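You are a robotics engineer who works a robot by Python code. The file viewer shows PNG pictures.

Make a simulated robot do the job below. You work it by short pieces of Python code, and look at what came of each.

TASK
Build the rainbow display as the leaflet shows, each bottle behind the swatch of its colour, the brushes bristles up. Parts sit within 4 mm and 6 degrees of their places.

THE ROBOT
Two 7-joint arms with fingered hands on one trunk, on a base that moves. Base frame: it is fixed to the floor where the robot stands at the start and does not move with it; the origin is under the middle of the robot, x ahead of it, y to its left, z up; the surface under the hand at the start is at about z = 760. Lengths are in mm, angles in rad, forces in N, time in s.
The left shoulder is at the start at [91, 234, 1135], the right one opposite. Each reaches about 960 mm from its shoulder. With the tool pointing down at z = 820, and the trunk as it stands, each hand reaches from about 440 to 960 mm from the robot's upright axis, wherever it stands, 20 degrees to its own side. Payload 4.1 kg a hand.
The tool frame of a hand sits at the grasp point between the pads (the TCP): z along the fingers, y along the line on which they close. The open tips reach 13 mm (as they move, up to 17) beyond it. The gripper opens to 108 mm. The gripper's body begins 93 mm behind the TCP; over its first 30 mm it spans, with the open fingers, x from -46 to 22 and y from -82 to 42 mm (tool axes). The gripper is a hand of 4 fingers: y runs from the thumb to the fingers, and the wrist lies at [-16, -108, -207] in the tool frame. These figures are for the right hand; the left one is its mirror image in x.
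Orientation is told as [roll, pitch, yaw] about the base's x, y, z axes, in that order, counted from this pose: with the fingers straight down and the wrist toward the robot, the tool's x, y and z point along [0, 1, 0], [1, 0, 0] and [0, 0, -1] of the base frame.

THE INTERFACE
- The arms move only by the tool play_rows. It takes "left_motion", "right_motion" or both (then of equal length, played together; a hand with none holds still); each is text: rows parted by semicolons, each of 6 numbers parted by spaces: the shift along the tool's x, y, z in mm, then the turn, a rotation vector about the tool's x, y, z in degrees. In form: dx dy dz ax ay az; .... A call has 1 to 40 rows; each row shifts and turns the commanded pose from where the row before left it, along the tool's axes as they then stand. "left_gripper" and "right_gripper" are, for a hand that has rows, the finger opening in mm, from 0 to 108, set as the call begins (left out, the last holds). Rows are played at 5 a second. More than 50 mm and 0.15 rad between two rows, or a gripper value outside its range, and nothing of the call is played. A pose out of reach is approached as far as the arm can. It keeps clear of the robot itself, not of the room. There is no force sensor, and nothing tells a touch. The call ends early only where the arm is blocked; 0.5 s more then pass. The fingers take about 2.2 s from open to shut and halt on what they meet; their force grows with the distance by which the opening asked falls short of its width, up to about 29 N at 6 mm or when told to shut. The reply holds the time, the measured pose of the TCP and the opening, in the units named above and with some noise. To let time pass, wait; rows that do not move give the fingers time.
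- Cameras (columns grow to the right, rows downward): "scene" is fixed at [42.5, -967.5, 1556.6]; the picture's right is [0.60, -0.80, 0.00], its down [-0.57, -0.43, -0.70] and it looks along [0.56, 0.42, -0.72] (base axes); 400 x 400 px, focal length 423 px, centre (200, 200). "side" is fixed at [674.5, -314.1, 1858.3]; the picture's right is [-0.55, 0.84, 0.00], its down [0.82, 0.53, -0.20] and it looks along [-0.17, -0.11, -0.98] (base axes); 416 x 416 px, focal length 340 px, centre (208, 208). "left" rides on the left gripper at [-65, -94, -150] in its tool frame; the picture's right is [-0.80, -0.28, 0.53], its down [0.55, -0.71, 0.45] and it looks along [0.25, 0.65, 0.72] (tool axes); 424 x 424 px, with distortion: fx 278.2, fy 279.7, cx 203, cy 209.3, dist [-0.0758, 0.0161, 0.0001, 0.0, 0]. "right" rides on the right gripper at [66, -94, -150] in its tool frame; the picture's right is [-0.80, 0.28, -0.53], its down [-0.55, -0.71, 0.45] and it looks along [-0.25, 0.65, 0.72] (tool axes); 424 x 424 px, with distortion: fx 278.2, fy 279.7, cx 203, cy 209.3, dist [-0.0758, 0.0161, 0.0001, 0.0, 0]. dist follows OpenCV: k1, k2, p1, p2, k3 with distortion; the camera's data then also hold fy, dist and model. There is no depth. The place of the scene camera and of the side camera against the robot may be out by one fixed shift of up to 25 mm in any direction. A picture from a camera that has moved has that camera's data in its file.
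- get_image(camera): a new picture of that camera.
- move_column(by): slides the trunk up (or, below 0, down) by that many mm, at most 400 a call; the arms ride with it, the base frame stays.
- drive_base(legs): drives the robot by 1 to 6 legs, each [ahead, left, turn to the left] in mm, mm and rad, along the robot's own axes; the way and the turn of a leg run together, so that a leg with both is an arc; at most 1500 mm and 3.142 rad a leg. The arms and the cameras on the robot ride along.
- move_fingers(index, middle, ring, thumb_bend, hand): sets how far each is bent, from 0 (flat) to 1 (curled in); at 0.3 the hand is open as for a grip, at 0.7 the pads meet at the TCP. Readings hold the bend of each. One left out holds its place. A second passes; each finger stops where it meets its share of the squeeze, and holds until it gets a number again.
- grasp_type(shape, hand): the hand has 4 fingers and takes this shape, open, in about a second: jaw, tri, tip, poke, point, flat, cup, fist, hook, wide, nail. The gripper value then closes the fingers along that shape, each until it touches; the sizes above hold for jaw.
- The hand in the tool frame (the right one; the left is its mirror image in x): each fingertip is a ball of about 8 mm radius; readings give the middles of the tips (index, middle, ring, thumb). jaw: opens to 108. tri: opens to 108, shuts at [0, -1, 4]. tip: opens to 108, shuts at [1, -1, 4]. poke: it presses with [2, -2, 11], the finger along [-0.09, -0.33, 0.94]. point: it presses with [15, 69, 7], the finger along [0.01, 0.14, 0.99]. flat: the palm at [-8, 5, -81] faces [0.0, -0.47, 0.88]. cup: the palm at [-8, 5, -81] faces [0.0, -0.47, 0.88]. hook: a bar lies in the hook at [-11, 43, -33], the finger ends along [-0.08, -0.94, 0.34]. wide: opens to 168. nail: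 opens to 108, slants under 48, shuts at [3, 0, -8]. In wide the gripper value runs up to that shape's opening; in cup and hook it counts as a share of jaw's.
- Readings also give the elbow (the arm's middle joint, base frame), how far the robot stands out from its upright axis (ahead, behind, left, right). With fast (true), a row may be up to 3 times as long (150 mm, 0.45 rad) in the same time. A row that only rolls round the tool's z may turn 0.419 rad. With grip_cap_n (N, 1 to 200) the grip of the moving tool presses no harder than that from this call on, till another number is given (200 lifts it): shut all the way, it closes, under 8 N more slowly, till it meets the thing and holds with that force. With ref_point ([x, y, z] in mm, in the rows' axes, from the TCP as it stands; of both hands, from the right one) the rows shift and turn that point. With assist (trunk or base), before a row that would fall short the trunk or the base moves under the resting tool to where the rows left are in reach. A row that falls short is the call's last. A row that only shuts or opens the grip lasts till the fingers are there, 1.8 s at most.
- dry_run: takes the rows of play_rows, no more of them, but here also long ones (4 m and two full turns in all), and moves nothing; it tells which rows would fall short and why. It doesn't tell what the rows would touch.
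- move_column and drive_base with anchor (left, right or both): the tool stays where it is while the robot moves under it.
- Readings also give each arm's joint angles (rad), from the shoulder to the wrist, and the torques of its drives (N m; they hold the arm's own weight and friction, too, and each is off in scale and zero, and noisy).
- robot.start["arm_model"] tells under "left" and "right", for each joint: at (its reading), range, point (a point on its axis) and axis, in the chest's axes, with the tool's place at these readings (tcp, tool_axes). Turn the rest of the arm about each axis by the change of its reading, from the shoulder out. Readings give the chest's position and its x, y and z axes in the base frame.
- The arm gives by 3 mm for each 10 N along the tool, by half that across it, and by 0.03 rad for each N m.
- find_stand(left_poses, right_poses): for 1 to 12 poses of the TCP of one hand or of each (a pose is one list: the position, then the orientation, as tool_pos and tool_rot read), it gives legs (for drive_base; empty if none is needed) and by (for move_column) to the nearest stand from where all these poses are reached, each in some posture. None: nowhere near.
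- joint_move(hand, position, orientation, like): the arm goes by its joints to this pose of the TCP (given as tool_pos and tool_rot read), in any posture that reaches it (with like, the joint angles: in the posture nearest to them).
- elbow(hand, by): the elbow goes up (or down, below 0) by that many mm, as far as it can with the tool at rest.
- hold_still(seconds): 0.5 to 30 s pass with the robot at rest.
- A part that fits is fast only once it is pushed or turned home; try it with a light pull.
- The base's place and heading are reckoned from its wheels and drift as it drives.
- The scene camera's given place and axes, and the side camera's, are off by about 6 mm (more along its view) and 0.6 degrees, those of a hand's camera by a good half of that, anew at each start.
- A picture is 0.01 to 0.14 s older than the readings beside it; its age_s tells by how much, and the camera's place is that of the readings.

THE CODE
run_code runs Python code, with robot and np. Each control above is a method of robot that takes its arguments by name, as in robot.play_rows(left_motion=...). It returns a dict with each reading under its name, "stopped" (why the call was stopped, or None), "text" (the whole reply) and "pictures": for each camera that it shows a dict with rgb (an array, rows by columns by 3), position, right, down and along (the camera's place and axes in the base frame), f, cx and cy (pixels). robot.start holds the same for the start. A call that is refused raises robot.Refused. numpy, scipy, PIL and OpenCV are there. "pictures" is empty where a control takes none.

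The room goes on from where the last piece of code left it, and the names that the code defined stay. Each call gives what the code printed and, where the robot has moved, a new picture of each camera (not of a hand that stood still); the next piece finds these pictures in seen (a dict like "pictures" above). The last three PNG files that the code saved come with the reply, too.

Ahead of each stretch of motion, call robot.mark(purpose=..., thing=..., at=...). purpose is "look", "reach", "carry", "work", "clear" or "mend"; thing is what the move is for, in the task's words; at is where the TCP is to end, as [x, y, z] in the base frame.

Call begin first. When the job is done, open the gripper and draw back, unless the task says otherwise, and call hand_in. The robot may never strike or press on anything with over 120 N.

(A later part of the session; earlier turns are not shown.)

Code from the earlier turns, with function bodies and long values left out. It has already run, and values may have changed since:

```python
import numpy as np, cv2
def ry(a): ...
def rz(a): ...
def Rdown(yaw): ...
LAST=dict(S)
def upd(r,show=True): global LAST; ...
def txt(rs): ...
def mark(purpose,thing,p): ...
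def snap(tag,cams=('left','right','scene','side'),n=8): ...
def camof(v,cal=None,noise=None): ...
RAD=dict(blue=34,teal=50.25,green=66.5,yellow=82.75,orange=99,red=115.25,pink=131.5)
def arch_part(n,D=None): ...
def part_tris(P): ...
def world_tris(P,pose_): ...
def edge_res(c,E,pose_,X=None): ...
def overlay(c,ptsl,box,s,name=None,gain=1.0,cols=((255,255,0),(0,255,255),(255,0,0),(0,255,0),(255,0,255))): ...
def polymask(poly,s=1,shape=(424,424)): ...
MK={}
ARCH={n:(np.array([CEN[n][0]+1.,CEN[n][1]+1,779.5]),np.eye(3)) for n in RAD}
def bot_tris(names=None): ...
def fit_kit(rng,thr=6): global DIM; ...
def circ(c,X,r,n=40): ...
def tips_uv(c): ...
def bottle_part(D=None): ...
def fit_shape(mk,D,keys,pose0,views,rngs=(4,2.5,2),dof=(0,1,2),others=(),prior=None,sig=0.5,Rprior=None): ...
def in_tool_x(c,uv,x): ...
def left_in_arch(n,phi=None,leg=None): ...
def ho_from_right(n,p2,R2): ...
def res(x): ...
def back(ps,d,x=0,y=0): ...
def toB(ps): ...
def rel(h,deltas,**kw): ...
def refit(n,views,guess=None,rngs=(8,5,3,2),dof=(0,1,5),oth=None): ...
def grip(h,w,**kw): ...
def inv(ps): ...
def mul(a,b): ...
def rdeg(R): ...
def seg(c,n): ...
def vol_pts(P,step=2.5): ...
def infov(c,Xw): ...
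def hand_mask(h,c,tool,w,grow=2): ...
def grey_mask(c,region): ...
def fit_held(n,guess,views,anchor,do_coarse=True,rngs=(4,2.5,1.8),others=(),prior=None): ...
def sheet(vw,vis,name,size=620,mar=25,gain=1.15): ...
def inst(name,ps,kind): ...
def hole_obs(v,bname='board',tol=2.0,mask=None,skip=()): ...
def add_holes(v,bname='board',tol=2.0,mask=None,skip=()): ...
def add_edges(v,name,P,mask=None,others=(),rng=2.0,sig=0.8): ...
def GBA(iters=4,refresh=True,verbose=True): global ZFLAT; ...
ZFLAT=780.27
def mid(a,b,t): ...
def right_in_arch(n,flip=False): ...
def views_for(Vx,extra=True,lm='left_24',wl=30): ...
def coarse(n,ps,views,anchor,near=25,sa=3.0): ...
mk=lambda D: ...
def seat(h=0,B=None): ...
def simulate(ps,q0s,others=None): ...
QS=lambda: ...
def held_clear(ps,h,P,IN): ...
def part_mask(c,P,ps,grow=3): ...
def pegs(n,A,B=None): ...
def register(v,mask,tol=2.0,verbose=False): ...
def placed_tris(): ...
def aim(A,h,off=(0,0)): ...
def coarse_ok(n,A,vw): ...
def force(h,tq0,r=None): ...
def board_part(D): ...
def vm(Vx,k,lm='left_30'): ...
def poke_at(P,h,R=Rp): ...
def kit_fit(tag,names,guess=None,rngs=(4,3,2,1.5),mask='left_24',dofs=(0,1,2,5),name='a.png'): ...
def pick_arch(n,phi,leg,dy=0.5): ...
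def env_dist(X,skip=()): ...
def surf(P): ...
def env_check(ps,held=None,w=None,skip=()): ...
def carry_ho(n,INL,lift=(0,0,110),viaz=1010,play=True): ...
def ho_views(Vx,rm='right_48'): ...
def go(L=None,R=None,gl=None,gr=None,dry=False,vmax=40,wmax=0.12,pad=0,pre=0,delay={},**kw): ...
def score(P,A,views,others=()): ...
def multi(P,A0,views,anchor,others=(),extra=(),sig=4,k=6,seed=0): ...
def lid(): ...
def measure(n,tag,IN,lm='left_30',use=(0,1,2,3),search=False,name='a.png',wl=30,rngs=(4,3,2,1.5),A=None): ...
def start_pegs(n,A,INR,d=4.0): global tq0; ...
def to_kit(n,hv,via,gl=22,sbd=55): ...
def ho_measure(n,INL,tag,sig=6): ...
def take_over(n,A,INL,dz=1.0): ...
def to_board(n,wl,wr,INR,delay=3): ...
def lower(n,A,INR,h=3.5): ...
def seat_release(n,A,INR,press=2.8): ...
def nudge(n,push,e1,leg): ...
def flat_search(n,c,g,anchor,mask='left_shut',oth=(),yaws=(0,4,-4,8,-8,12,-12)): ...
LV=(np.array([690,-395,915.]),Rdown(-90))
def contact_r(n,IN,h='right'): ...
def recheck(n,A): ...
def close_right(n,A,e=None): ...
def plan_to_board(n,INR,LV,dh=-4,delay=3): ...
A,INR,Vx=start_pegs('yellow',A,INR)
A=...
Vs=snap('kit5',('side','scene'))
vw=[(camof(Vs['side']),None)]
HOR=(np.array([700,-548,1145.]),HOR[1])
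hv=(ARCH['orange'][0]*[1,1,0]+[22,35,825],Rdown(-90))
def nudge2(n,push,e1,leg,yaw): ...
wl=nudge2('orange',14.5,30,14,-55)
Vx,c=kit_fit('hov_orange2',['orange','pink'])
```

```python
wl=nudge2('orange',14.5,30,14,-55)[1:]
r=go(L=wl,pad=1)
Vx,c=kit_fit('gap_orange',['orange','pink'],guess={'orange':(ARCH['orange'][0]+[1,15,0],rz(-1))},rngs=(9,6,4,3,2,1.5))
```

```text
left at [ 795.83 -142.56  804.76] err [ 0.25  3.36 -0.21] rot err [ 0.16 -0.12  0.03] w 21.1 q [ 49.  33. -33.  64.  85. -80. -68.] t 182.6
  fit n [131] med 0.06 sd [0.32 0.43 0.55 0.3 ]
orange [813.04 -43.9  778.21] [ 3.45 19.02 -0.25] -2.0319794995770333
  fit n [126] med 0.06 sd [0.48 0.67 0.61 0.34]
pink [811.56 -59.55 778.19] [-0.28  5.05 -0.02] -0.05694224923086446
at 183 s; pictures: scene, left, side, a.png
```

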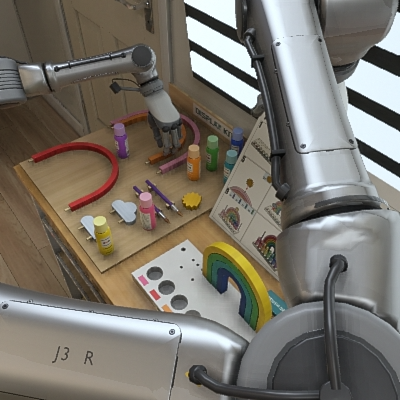

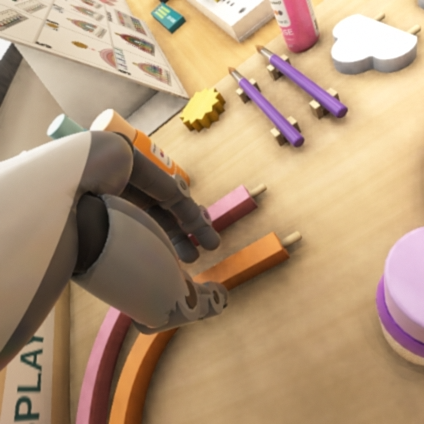

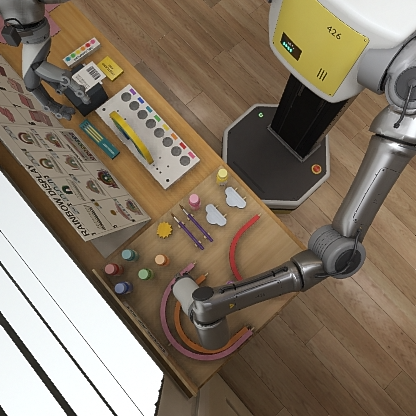

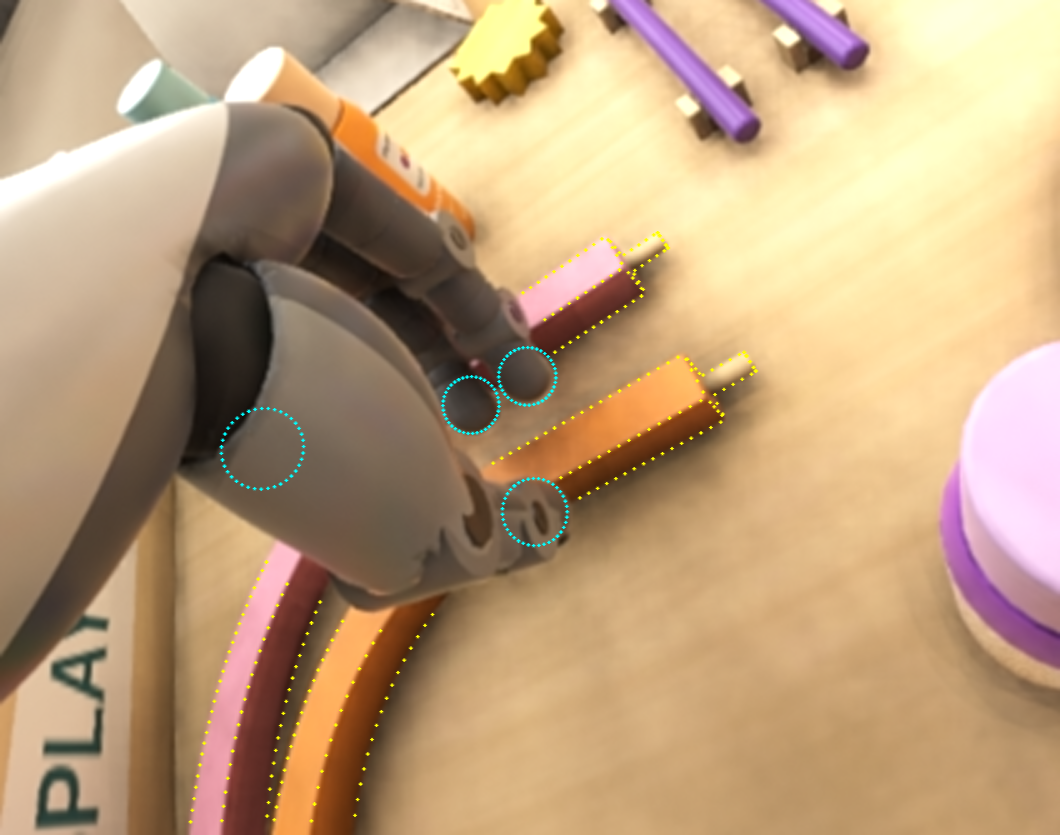

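```python
def pick_arch(n,phi,leg,dy=0.5):
    gp=left_in_arch(n,phi,leg); G=mul(ARCH[n],gp); G=(G[0]+G[1]@[0,-dy,0]+[0,0,0.0],G[1])
    mark('reach',n+' arch',G[0])
    r=go(L=[(G[0]+[0,0,12],G[1],12),(*G,8)],wmax=0.05); print(r['left_fingertips'])
    r=grip('left',0)
    Vx=snap('grip_'+n,('left','side','scene')); c=camof(Vx['left'])
    g=mul(c['tool'],inv(gp)); g=(np.r_[g[0][:2],ZFLAT],rz(rdeg(g[1])[2]))
    A=flat_search(n,c,g,gp[0],yaws=(0,4,-4,8,-8))
    A,vis=fit_held(n,A,[(c,MK['left_shut']),(camof(Vx['side']),None),(camof(Vx['scene']),None)],gp[0],do_coarse=False,rngs=(3,2,1.5))
    overlay(c,[vis[0],tips_uv(c)],(0,90,424,424),2.5,'a.png',1.1)
    INL=mul(inv(c['tool']),A); e=mul(INL,gp); print('grasp point in left',e[0],rdeg(e[1])); return INL
INL=pick_arch('orange',-90,14,dy=0.5)
del ARCH['orange']
wp=carry_ho('orange',INL,lift=(0,-14,130),viaz=1050)
```

```text
left at [ 796.26 -142.39  783.43] err [ 0.71 -0.56  0.21] rot err [ 0.08 -0.06  0.26] w 21.0 q [ 50.  31. -34.  59.  85. -80. -72.] t 183.7
[[-9.1, 18.0, 5.3], [8.5, 18.0, 5.0], [26.4, -8.3, -59.7], [1.0, -19.5, 2.6]]
left w 10.1 tips [[-1.7, 12.4, 3.3], [15.2, 8.9, 2.5], [26.4, -8.5, -64.9], [0.1, -11.5, 2.6]] at [ 796.13 -142.55  783.07] t 185.1
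  scores [44, 44, 44, 14, 10] [806.26 -43.61 778.04] [0.   0.   2.35]
  fit n [108, 335, 334] med 0.12 sd [0.15 0.14 0.19 0.26 0.22 0.16]
  moved [0.03 0.13 0.09] rot(own axes) [-0.24 -0.42  0.36]
grasp point in left [ 0.25  0.41 -0.04] [-0.28  0.44 -4.52]
18 rows; every row is in reach
arm-arm clearance [348, 348, 347, 347, 347, 347, 346, 308, 272, 238, 205, 177, 157, 147, 144, 145, 149, 149]
 env left hand (49, 'b_orange', 2) held (67, 'b_purple', 0)
held: clearance, lowest z [(562, 777), (544, 803), (522, 835), (500, 866), (476, 893), (449, 916), (409, 935), (369, 955), (326, 973), (284, 990), (244, 1001), (205, 1005), (167, 1003), (132, 997), (98, 991), (66, 986), (44, 983), (36, 981)]
at 185 s; pictures: scene, left, side, a.png
```

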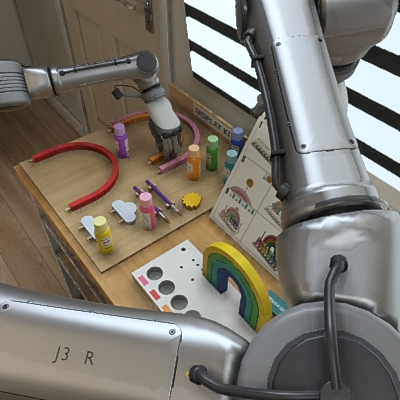

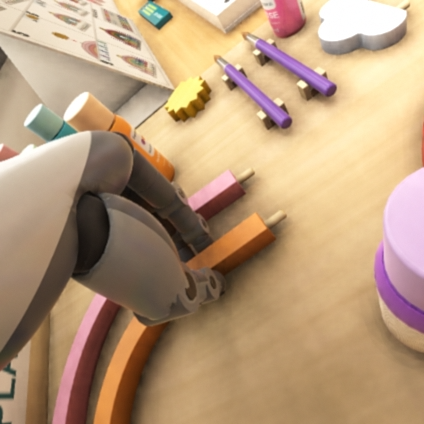

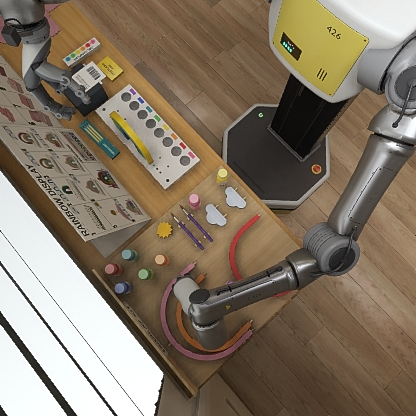

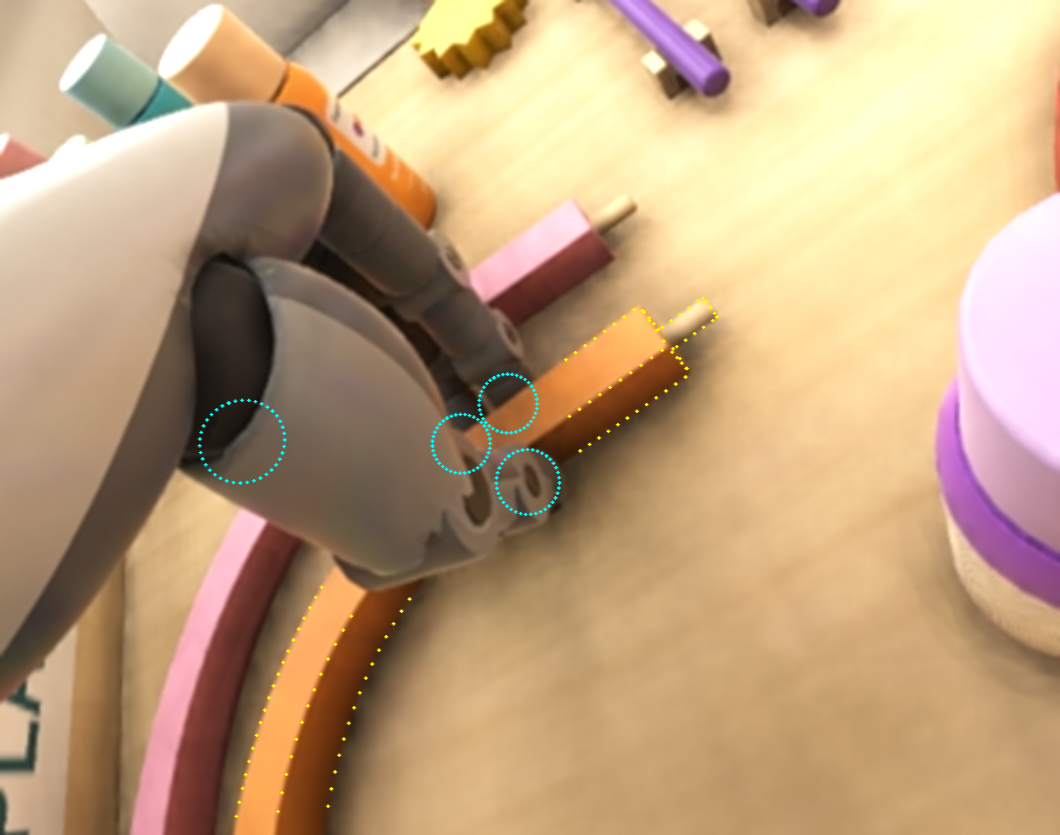

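```python
import inspect
print([ (np.round(w[0],1)) for w in wp])
mark('carry','orange arch',wp[-1][0]); go(L=wp,pad=1); A,INL,Vx=ho_measure('orange',INL,'ho_orange')
```

```text
[array([ 796.1, -156.6,  913.1]), array([ 699.1, -340.6, 1050. ]), array([ 602.2, -524.7, 1030. ])]
left at [ 600.14 -522.84 1030.6 ] err [-2.02  1.86  0.61] rot err [-0.18  0.12 -0.18] w 7.1 q [ 60.  19. -53. 123.  59. -77. -70.] t 190.1
  scores [119, 119, 62, 50, 47, 31, 24]
  fit n [111, 258, 118, 384] med 0.07 sd [0.09 0.16 0.21 0.26 0.12 0.15]
  moved [0.   0.17 0.18] rot(own axes) [-0.03  0.04  0.03]
droop [-0.93  4.46 -3.6 ]
apex in right [-3.78  8.79 50.17] [4.67 3.79 1.97]
at 190 s; pictures: scene, left, side, a.png
```

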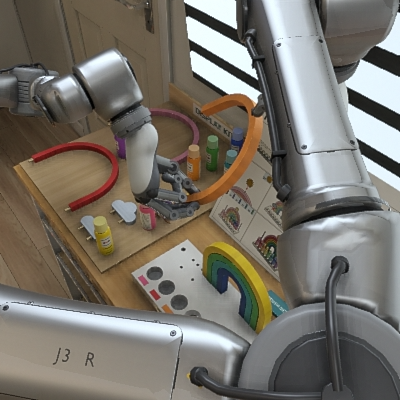

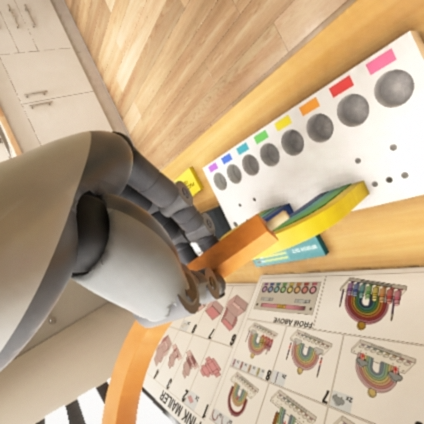

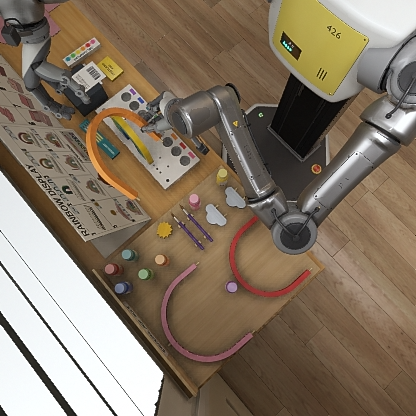

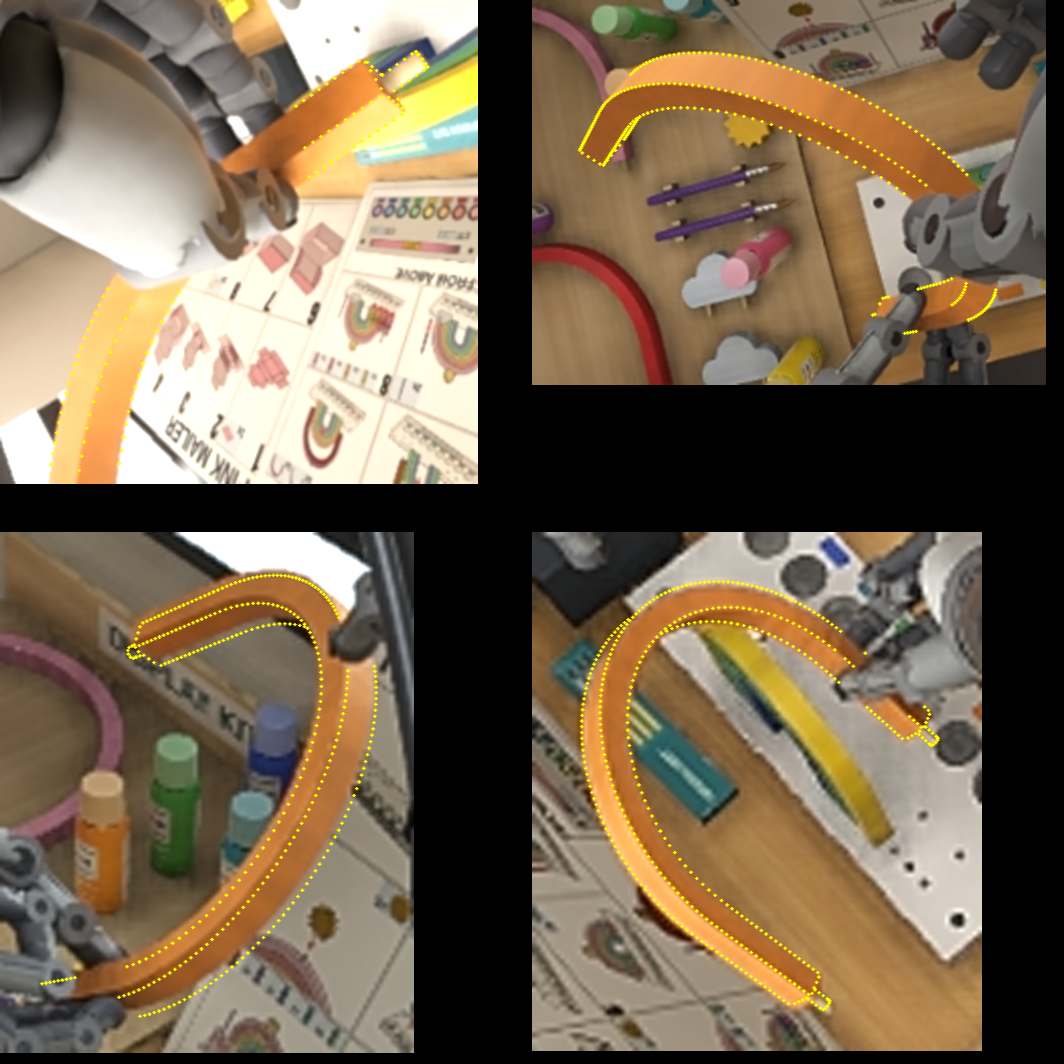

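```python
n='orange'
G=mul(A,right_in_arch(n)); G=(G[0]+G[1]@[0,0.6,0.0],G[1])
wp=[(back(G,26)[0],G[1],25),(*G,14)]
go(R=wp,dry=True); mark('reach',n+' arch',G[0])
r=go(R=wp,gr=36,pad=1)
A,e=recheck(n,A)
```

```text
5 rows; every row is in reach
right at [ 704.94 -559.49 1137.11] err [ 2.77  1.01 -0.03] rot err [-0.33  0.07 -0.13] w 35.5 q [ 68.  72. -46. 115.  98. -80. 112.] t 192.6
  fit n [107, 125, 127, 269] med 0.1 sd [0.13 0.18 0.21 0.28 0.18 0.19]
  moved [ 2.77  0.75 -0.62] rot(own axes) [ 0.24  1.93 -0.23]
apex in right [-0.38  0.    0.18] [ 2.2   0.38 -0.44]
at 193 s; pictures: scene, right, side, a.png
```

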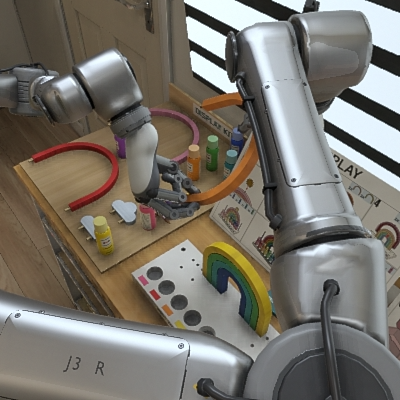

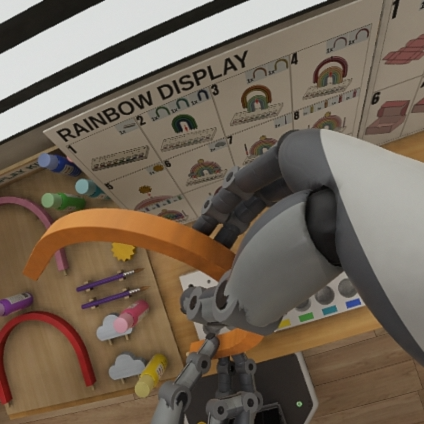

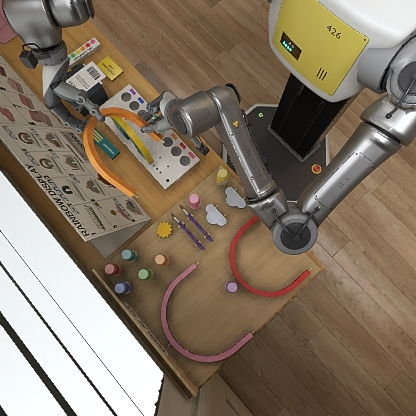

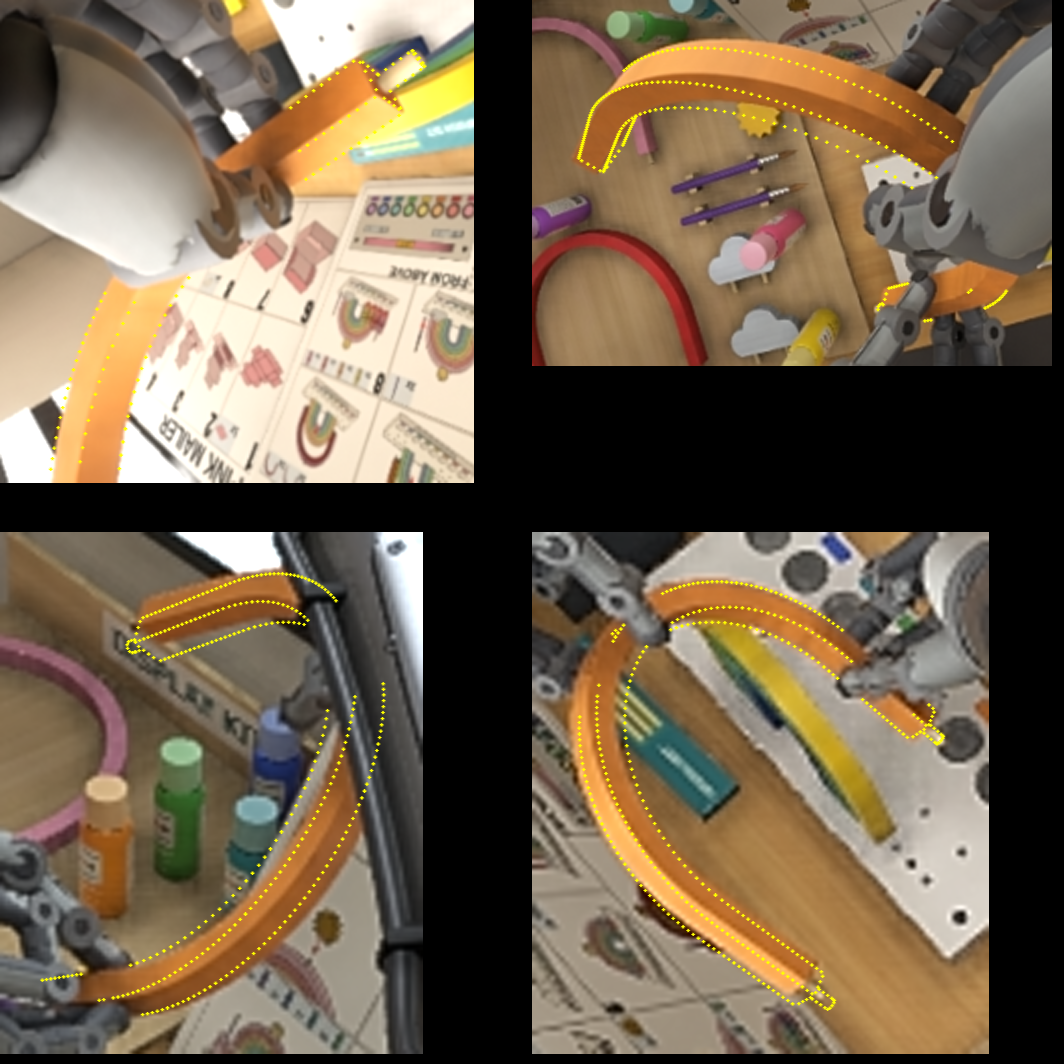

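```python
Vx=snap('chk2_'+n); vw=ho_views(Vx,'right_48'); an=inv(INL)[0]; P=arch_part(n)
A0=mul(vw[0][0]['tool'],INL)
ex=[A]
try: ex.append(coarse(n,A0,vw[:2],an,sa=1.5))
except Exception as e_: print(e_)
A1=multi(P,A0,vw[:2],an,extra=ex,sig=6,k=8)
A1,vis=fit_held(n,A1,vw,an,do_coarse=False,rngs=(4,3,2,1.5)); sheet(vw,vis,'a.png',size=520)
print('droop',rdeg(A0[1].T@A1[1]))
e=mul(inv(vw[1][0]['tool']),mul(A1,right_in_arch(n))); print('apex in right',e[0],rdeg(e[1]))
```

```text
  scores [102, 102, 102, 102, 93, 47, 44, 41, 27, 26, 24]
  fit n [113, 204, 109, 336] med 0.08 sd [0.09 0.16 0.18 0.25 0.12 0.15]
  moved [-0.08  0.16  0.13] rot(own axes) [-0.02  0.08 -0.01]
droop [ 0.83  5.46 -3.77]
apex in right [-8.88  6.31 -4.35] [ 5.74  3.92 -1.03]
at 193 s; pictures: a.png
```

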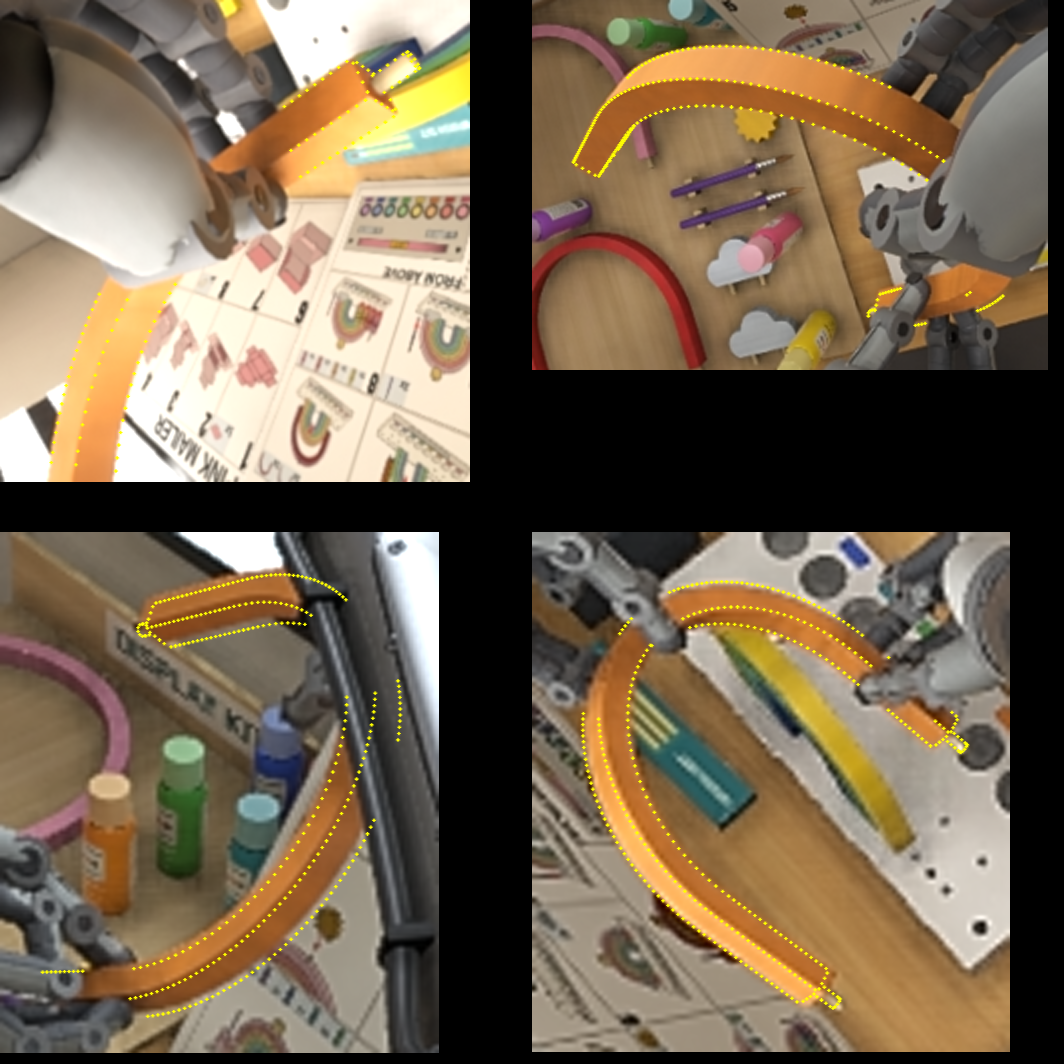

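```python
A=A1
d=np.array([-8.9,4.5,-5.0]); rot=np.array([3.5,3.9,-0.8])
r=upd(robot.play_rows(right_motion=txt([np.r_[d,rot]]+[np.zeros(6)]*4),right_gripper=0)); print(r['right_width'])
if r['right_width']>15.5: r=upd(robot.hold_still(seconds=0.5)); print(r['right_width'])
Vx=snap('both_'+n); vw=ho_views(Vx,'right_shut')
A1=multi(P,A,vw[:2],an,sig=3,k=6)
A,vis=fit_held(n,A1,vw,[RAD[n],0,0],do_coarse=False,rngs=(4,3,2,1.5)); sheet(vw,vis,'a.png',size=520)
INR=mul(inv(vw[1][0]['tool']),A); e=mul(INR,right_in_arch(n)); print('in right',e[0],rdeg(e[1])); contact_r(n,INR)
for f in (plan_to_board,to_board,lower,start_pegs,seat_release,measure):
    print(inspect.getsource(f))
```

```text
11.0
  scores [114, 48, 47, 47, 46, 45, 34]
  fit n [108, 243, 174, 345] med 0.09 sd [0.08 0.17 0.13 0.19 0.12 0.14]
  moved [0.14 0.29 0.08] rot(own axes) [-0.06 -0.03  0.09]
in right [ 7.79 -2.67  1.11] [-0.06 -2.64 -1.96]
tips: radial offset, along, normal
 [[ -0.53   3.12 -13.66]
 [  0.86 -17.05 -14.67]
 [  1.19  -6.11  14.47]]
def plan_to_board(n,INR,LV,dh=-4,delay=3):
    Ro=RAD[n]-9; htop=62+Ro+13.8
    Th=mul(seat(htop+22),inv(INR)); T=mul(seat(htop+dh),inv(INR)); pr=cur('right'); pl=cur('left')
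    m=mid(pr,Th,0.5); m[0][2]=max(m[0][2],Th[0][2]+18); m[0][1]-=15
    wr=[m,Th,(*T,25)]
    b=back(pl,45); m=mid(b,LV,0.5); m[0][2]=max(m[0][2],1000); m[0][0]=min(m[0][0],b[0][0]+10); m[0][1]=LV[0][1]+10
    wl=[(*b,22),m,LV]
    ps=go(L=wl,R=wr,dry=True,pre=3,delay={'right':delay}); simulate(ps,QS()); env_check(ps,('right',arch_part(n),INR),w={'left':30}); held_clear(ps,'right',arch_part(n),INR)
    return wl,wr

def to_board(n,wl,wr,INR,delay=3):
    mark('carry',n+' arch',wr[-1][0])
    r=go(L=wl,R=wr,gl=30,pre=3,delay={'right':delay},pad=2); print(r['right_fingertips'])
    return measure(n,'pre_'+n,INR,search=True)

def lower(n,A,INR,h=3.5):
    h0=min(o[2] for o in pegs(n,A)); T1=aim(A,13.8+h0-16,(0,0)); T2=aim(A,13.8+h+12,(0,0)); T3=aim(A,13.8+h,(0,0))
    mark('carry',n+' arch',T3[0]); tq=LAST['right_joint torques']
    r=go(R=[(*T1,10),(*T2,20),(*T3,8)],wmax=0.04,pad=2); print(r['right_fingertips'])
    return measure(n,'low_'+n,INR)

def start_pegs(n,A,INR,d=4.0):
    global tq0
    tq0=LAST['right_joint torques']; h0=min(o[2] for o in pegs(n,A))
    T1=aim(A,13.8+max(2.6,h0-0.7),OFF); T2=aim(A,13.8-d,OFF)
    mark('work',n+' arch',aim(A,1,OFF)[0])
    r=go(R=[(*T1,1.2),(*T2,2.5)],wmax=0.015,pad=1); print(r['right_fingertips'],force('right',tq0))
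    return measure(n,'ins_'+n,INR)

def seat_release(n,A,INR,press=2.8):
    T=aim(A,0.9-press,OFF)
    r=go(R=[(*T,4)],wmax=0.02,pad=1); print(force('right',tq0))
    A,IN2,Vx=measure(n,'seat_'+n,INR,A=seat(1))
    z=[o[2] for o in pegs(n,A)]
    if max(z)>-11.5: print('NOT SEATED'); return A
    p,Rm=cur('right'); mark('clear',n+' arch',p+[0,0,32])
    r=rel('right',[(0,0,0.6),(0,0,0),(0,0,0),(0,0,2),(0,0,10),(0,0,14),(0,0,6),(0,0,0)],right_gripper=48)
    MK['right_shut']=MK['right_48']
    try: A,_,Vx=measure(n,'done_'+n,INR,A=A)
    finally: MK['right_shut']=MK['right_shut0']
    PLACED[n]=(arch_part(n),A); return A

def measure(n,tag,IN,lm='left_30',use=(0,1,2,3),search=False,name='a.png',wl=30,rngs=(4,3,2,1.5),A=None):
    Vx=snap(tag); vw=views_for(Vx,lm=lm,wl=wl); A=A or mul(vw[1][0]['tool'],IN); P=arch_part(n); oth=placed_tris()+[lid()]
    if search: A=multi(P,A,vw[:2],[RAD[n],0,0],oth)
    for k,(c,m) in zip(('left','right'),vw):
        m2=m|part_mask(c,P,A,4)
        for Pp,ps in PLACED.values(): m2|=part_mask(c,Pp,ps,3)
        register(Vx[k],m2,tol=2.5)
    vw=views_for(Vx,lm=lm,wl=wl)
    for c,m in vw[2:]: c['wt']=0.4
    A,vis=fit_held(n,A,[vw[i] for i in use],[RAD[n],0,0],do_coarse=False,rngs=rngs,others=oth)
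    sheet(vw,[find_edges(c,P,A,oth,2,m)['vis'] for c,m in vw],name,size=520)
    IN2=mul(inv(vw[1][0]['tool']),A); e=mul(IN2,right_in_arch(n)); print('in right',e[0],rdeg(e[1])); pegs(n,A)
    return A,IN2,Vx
at 194 s; pictures: scene, right, side, a.png
```

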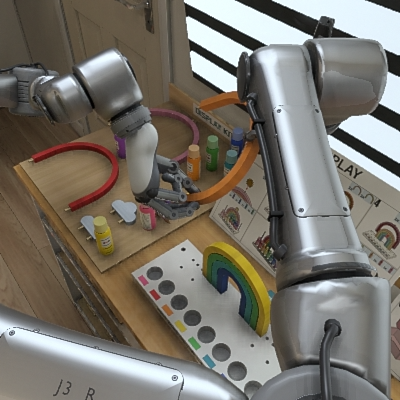

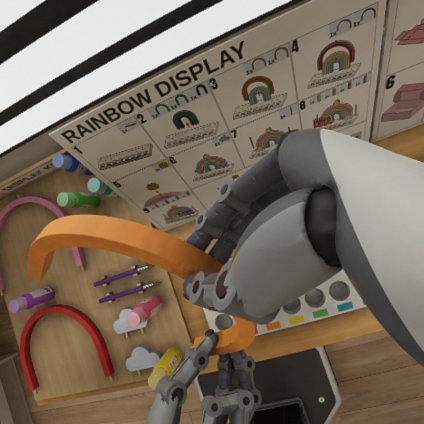

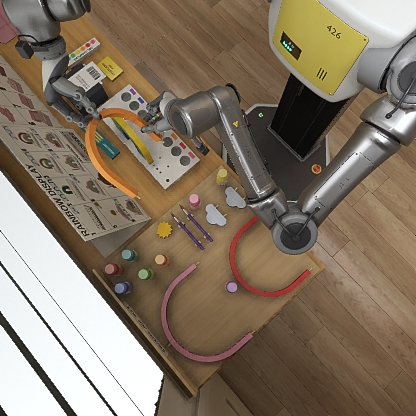

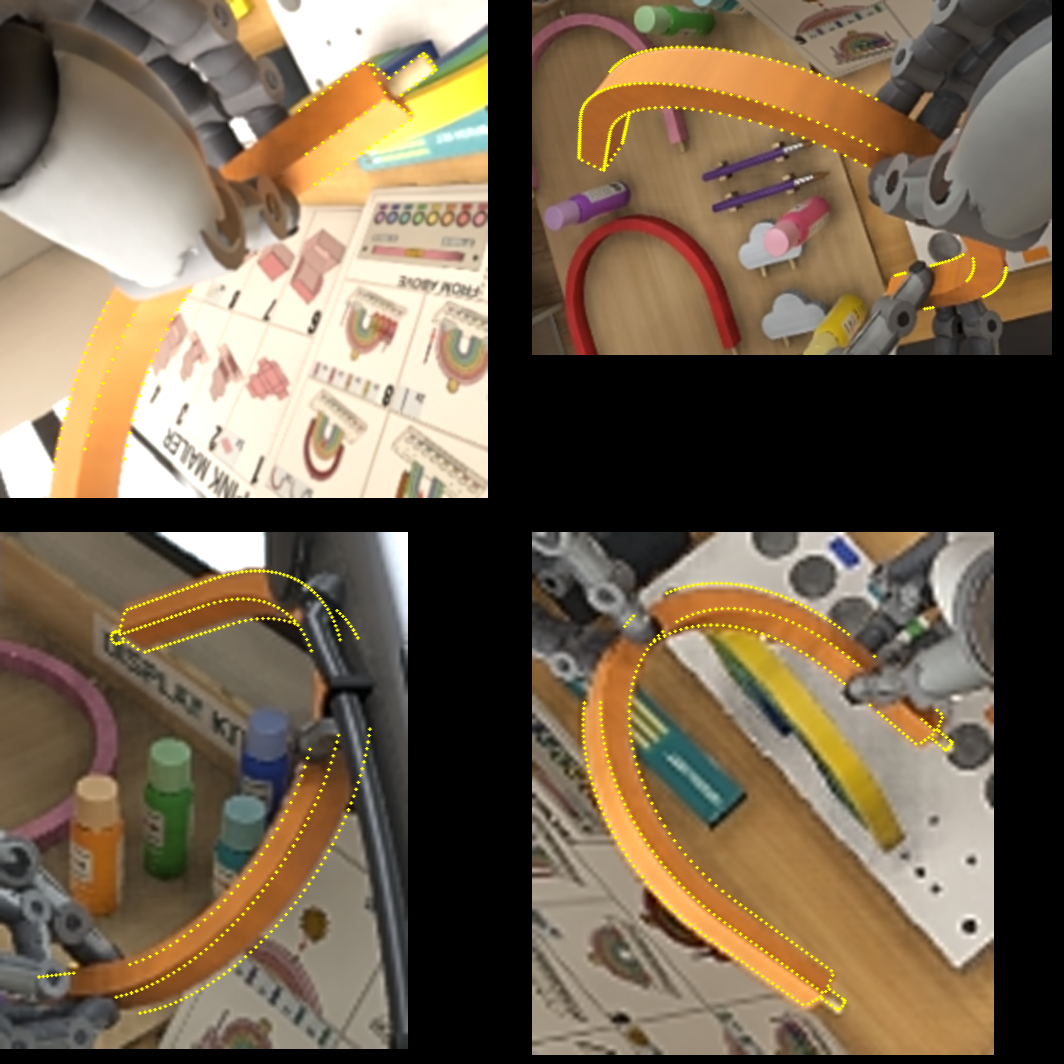

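```python
print(LV)
LV=(np.array([690,-388,915.]),Rdown(-90))
wl,wr=plan_to_board(n,INR,LV,dh=-10,delay=4)
```

```text
(array([ 690., -395.,  915.]), array([[ 1.,  0.,  0.],
       [ 0., -1.,  0.],
       [ 0.,  0., -1.]]))
20 rows; every row is in reach
arm-arm clearance [105, 105, 105, 106, 110, 116, 126, 140, 147, 155, 169, 181, 190, 196, 198, 201, 203, 205, 202, 201]
 env left hand (62, 'b_pink', 17) held (1000000000.0,)
 env right hand (153, 'p_yellow', 19) held (32, 'p_yellow', 14)
held: clearance, lowest z [(10, 987), (10, 987), (10, 987), (10, 987), (13, 987), (26, 987), (37, 987), (32, 985), (41, 980), (64, 975), (91, 971), (79, 969), (57, 966), (41, 963), (36, 960), (52, 959), (70, 960), (83, 955), (86, 936), (88, 930)]
at 194 s; pictures: scene, side
```

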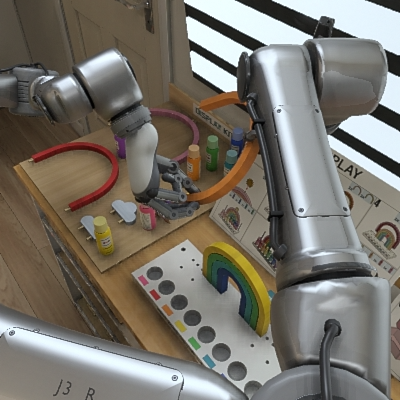

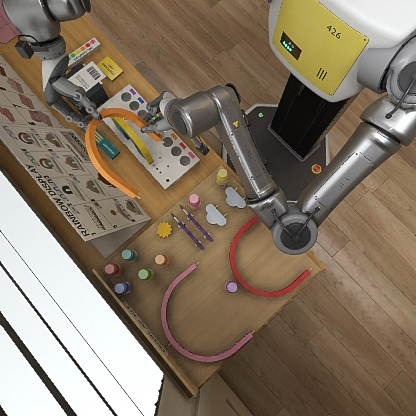

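```python
A,INR,Vx=to_board(n,wl,wr,INR,delay=4)
```

```text
left at [ 690.59 -389.37  915.38] err [ 0.59 -1.37  0.38] rot err [ 0.2  -0.28 -0.17] w 29.2 q [ 50.  22. -39.  99.  70. -83. -25.] t 200.0
right at [ 636.19 -624.72 1110.12] err [ 0.87 -0.01  1.81] rot err [ 0.23  0.27 -0.01] w 7.5 q [ 62.  82. -49. 141.  64. -81.  79.] t 200.0
[[7.2, 9.8, 5.3], [-7.8, 10.8, 4.3], [-26.2, -4.9, -71.2], [0.6, -16.9, 2.8]]
  scores [134, 45, 41, 37, 37, 36, 29]
  reg left 7 [ 0.06  0.93 -0.81] [ 0.03 -0.02 -0.03] res 0.05
  reg right 8 [ 0.56 -0.3   2.23] [-0.03 -0.02 -0.04] res 0.08
  fit n [115, 304, 219, 289] med 0.09 sd [0.07 0.09 0.18 0.23 0.12 0.08]
  moved [1.03 0.8  1.23] rot(own axes) [-0.04  0.31  0.54]
in right [ 6.5  -0.91  4.8 ] [ 2.64 -4.44  0.57]
pegs L [ -2.16  -6.19 139.84] R [-10.64  -5.93 145.44] tilt [-1.56  3.04 -2.5 ]
at 200 s; pictures: scene, right, left, side, a.png
```

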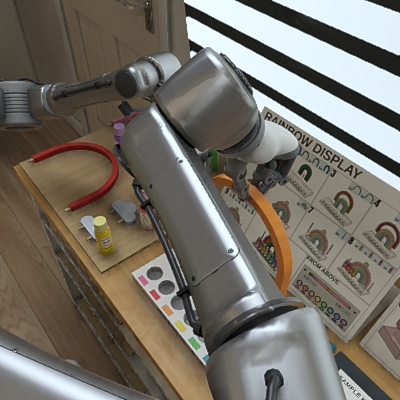

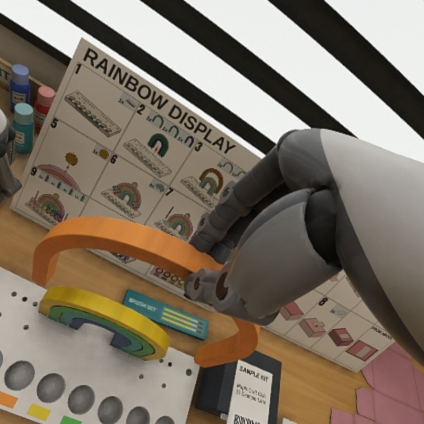

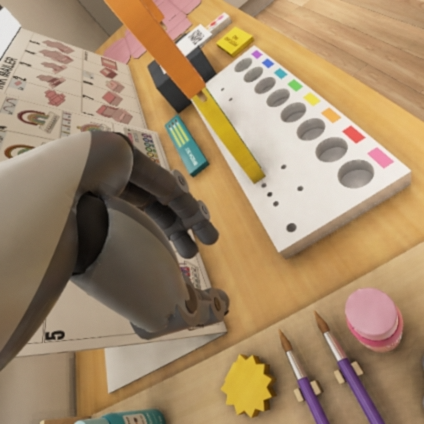

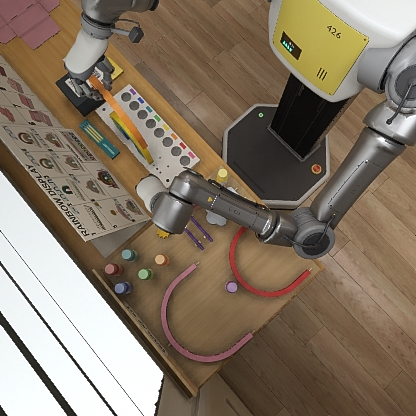

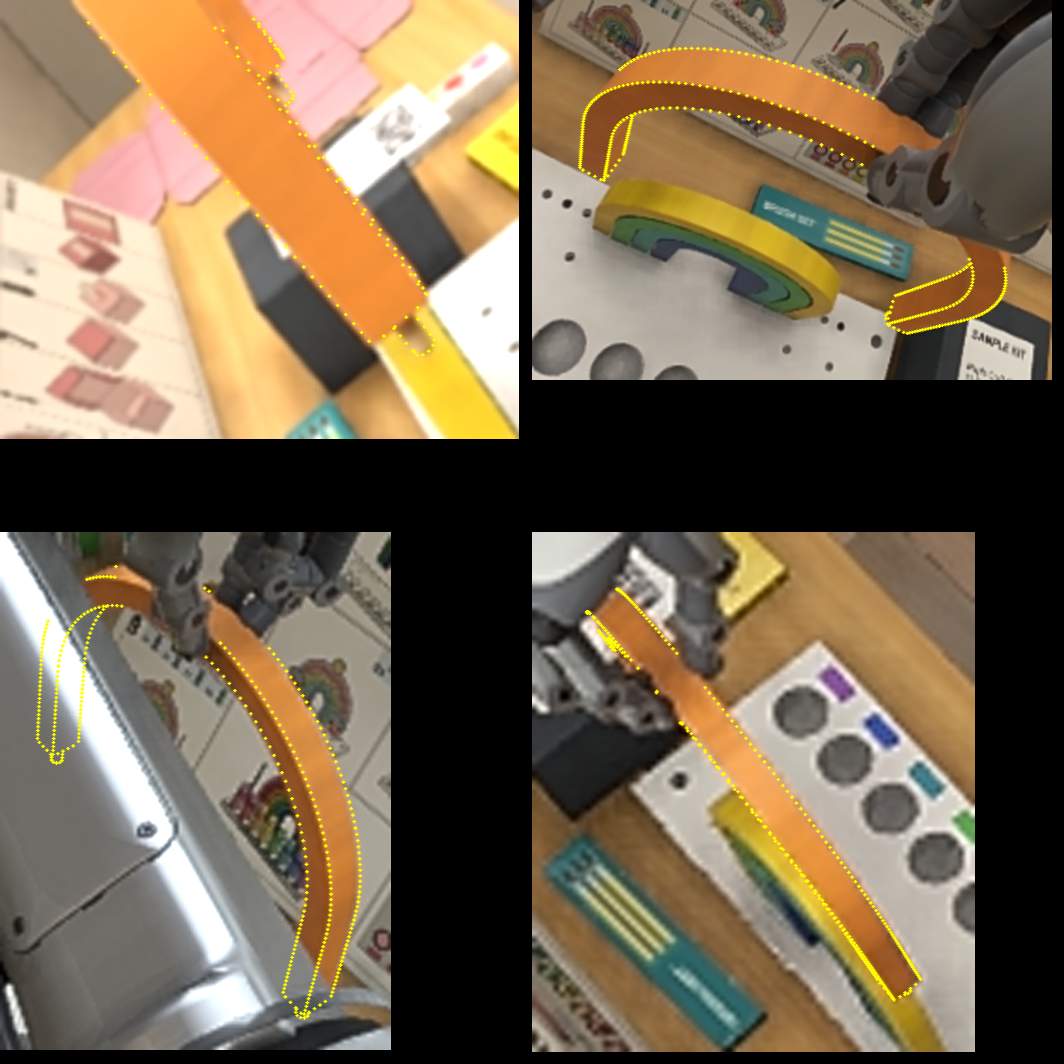

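```python
contact_r(n,INR)
A,INR,Vx=lower(n,A,INR); contact_r(n,INR)
```

```text
tips: radial offset, along, normal
 [[  3.06   1.33 -10.71]
 [  3.85 -13.7  -11.84]
 [  3.95  -5.66  15.99]]
pegs L [ -2.16  -6.19 139.84] R [-10.64  -5.93 145.44] tilt [-1.56  3.04 -2.5 ]
right at [ 635.63 -624.92  972.06] err [ 2.4  -1.77  0.92] rot err [-0.05 -0.17  0.09] w 7.8 q [ 42.  77. -57. 140.  34. -70.  83.] t 203.1
[[10.8, 8.7, 4.0], [-8.7, 11.9, 3.5], [-26.2, -4.9, -71.2], [0.6, -16.9, 2.8]]
  reg left 5 [-0.01  0.85 -0.74] [ 0.03 -0.02 -0.03] res 0.06
  reg right 6 [-0.44  0.07  1.12] [ 0.    0.02 -0.1 ] res 0.04
  fit n [73, 96, 112, 135] med 0.11 sd [0.21 0.2  0.36 1.01 0.21 0.22]
  moved [ 0.72 -3.06 -3.68] rot(own axes) [ 1.15  0.62 -0.76]
in right [2.95 0.02 9.38] [ 3.28 -3.65 -0.63]
pegs L [-0.96 -2.31 -0.22] R [ 3.43 -2.25 -2.78] tilt [0.74 0.47 1.27]
tips: radial offset, along, normal
 [[  9.65   7.89  -8.43]
 [  9.42 -11.65 -11.42]
 [  8.47  -2.04  17.29]]
at 203 s; pictures: scene, right, side, a.png
```

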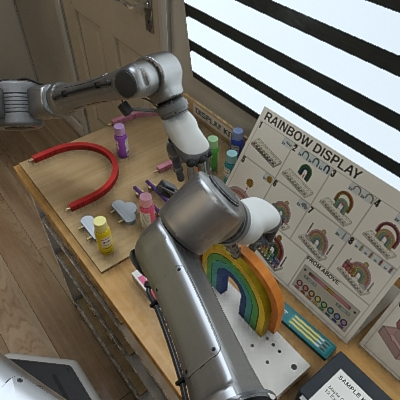

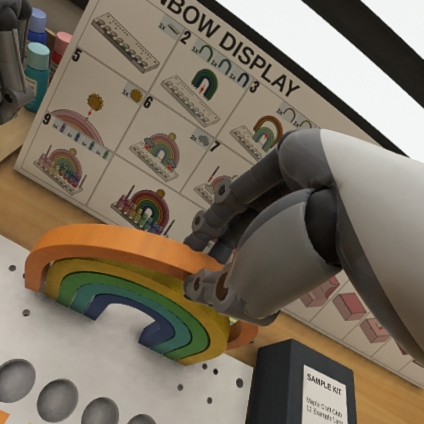

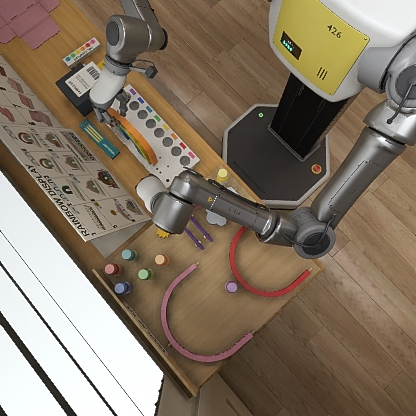

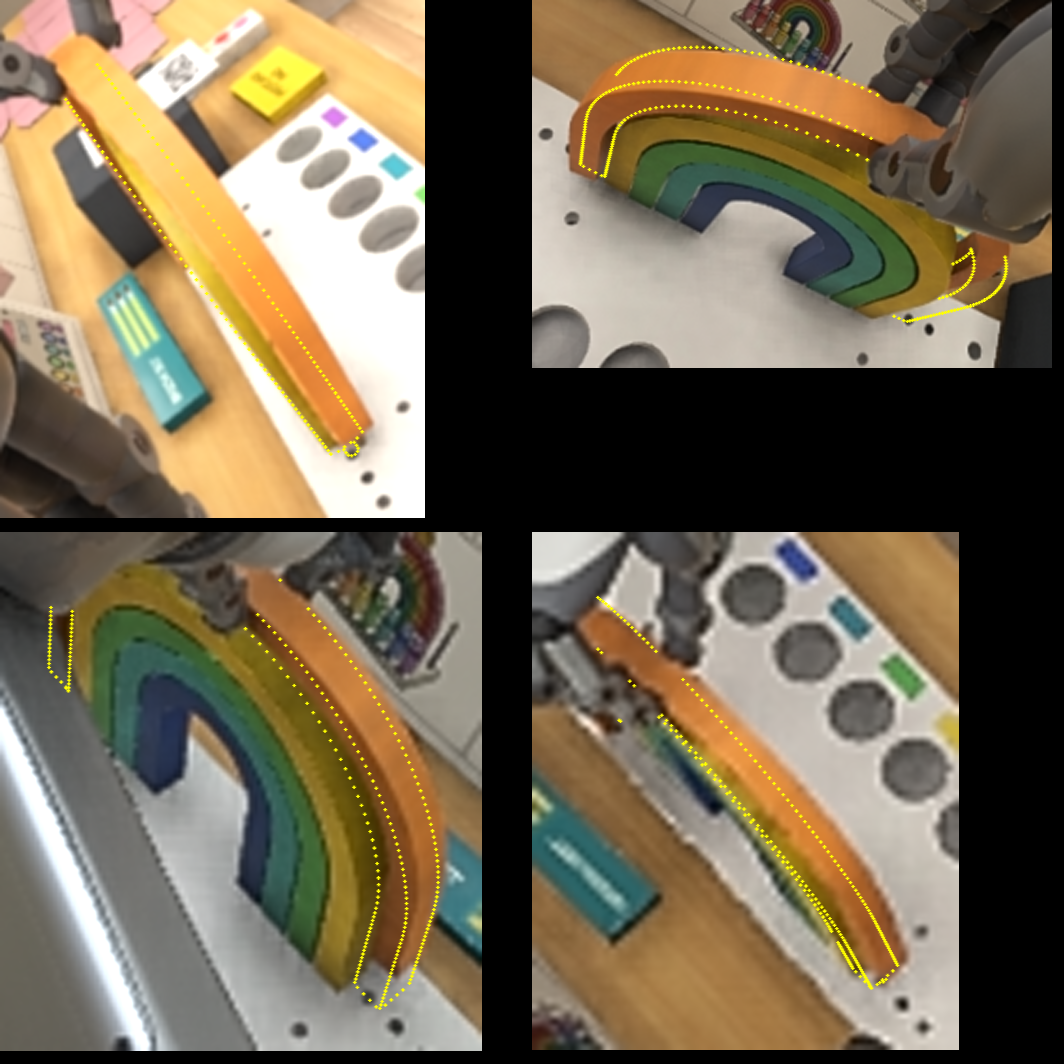

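```python
INR_old=mul(inv(camof(Vx['right'])['tool']),A)
Vx=snap('low2_'+n); vw=views_for(Vx,lm='left_30',wl=30); P=arch_part(n); oth=placed_tris()+[lid()]
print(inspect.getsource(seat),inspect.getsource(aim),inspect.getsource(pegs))
S=seat(13.8+3.5); ap=S[0]+S[1]@[RAD[n],0,0]
ex=[]
for yw in(-9,-6,-3,3,6,9):
  for tl in (-2,0,2):
    R=rz(yw)@ry(tl)@S[1]; ex.append((ap-R@[RAD[n],0,0],R))
A1=multi(P,S,vw[:2],[RAD[n],0,0],oth,extra=ex,k=2)
A,INR,Vx=measure(n,'low3_'+n,INR,A=A1); contact_r(n,INR)
```

```text
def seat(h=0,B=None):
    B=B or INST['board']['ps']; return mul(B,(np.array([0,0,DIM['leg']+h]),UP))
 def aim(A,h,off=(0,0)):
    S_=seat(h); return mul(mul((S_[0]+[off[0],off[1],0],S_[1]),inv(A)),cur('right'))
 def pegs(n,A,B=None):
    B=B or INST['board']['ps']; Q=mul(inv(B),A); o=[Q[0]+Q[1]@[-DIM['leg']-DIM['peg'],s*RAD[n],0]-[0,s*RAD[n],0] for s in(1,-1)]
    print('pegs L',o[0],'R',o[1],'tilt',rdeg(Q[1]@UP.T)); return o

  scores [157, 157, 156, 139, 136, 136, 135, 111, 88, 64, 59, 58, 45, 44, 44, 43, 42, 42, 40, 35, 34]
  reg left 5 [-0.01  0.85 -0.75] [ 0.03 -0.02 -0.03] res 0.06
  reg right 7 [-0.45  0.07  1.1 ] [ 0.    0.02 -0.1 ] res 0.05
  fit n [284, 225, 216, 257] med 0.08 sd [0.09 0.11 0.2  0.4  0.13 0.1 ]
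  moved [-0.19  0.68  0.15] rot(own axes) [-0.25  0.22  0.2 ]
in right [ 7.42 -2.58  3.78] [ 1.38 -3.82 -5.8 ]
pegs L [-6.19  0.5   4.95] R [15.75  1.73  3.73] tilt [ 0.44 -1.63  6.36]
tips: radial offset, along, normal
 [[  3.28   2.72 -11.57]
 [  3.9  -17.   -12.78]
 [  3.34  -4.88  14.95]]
at 203 s; pictures: a.png
```

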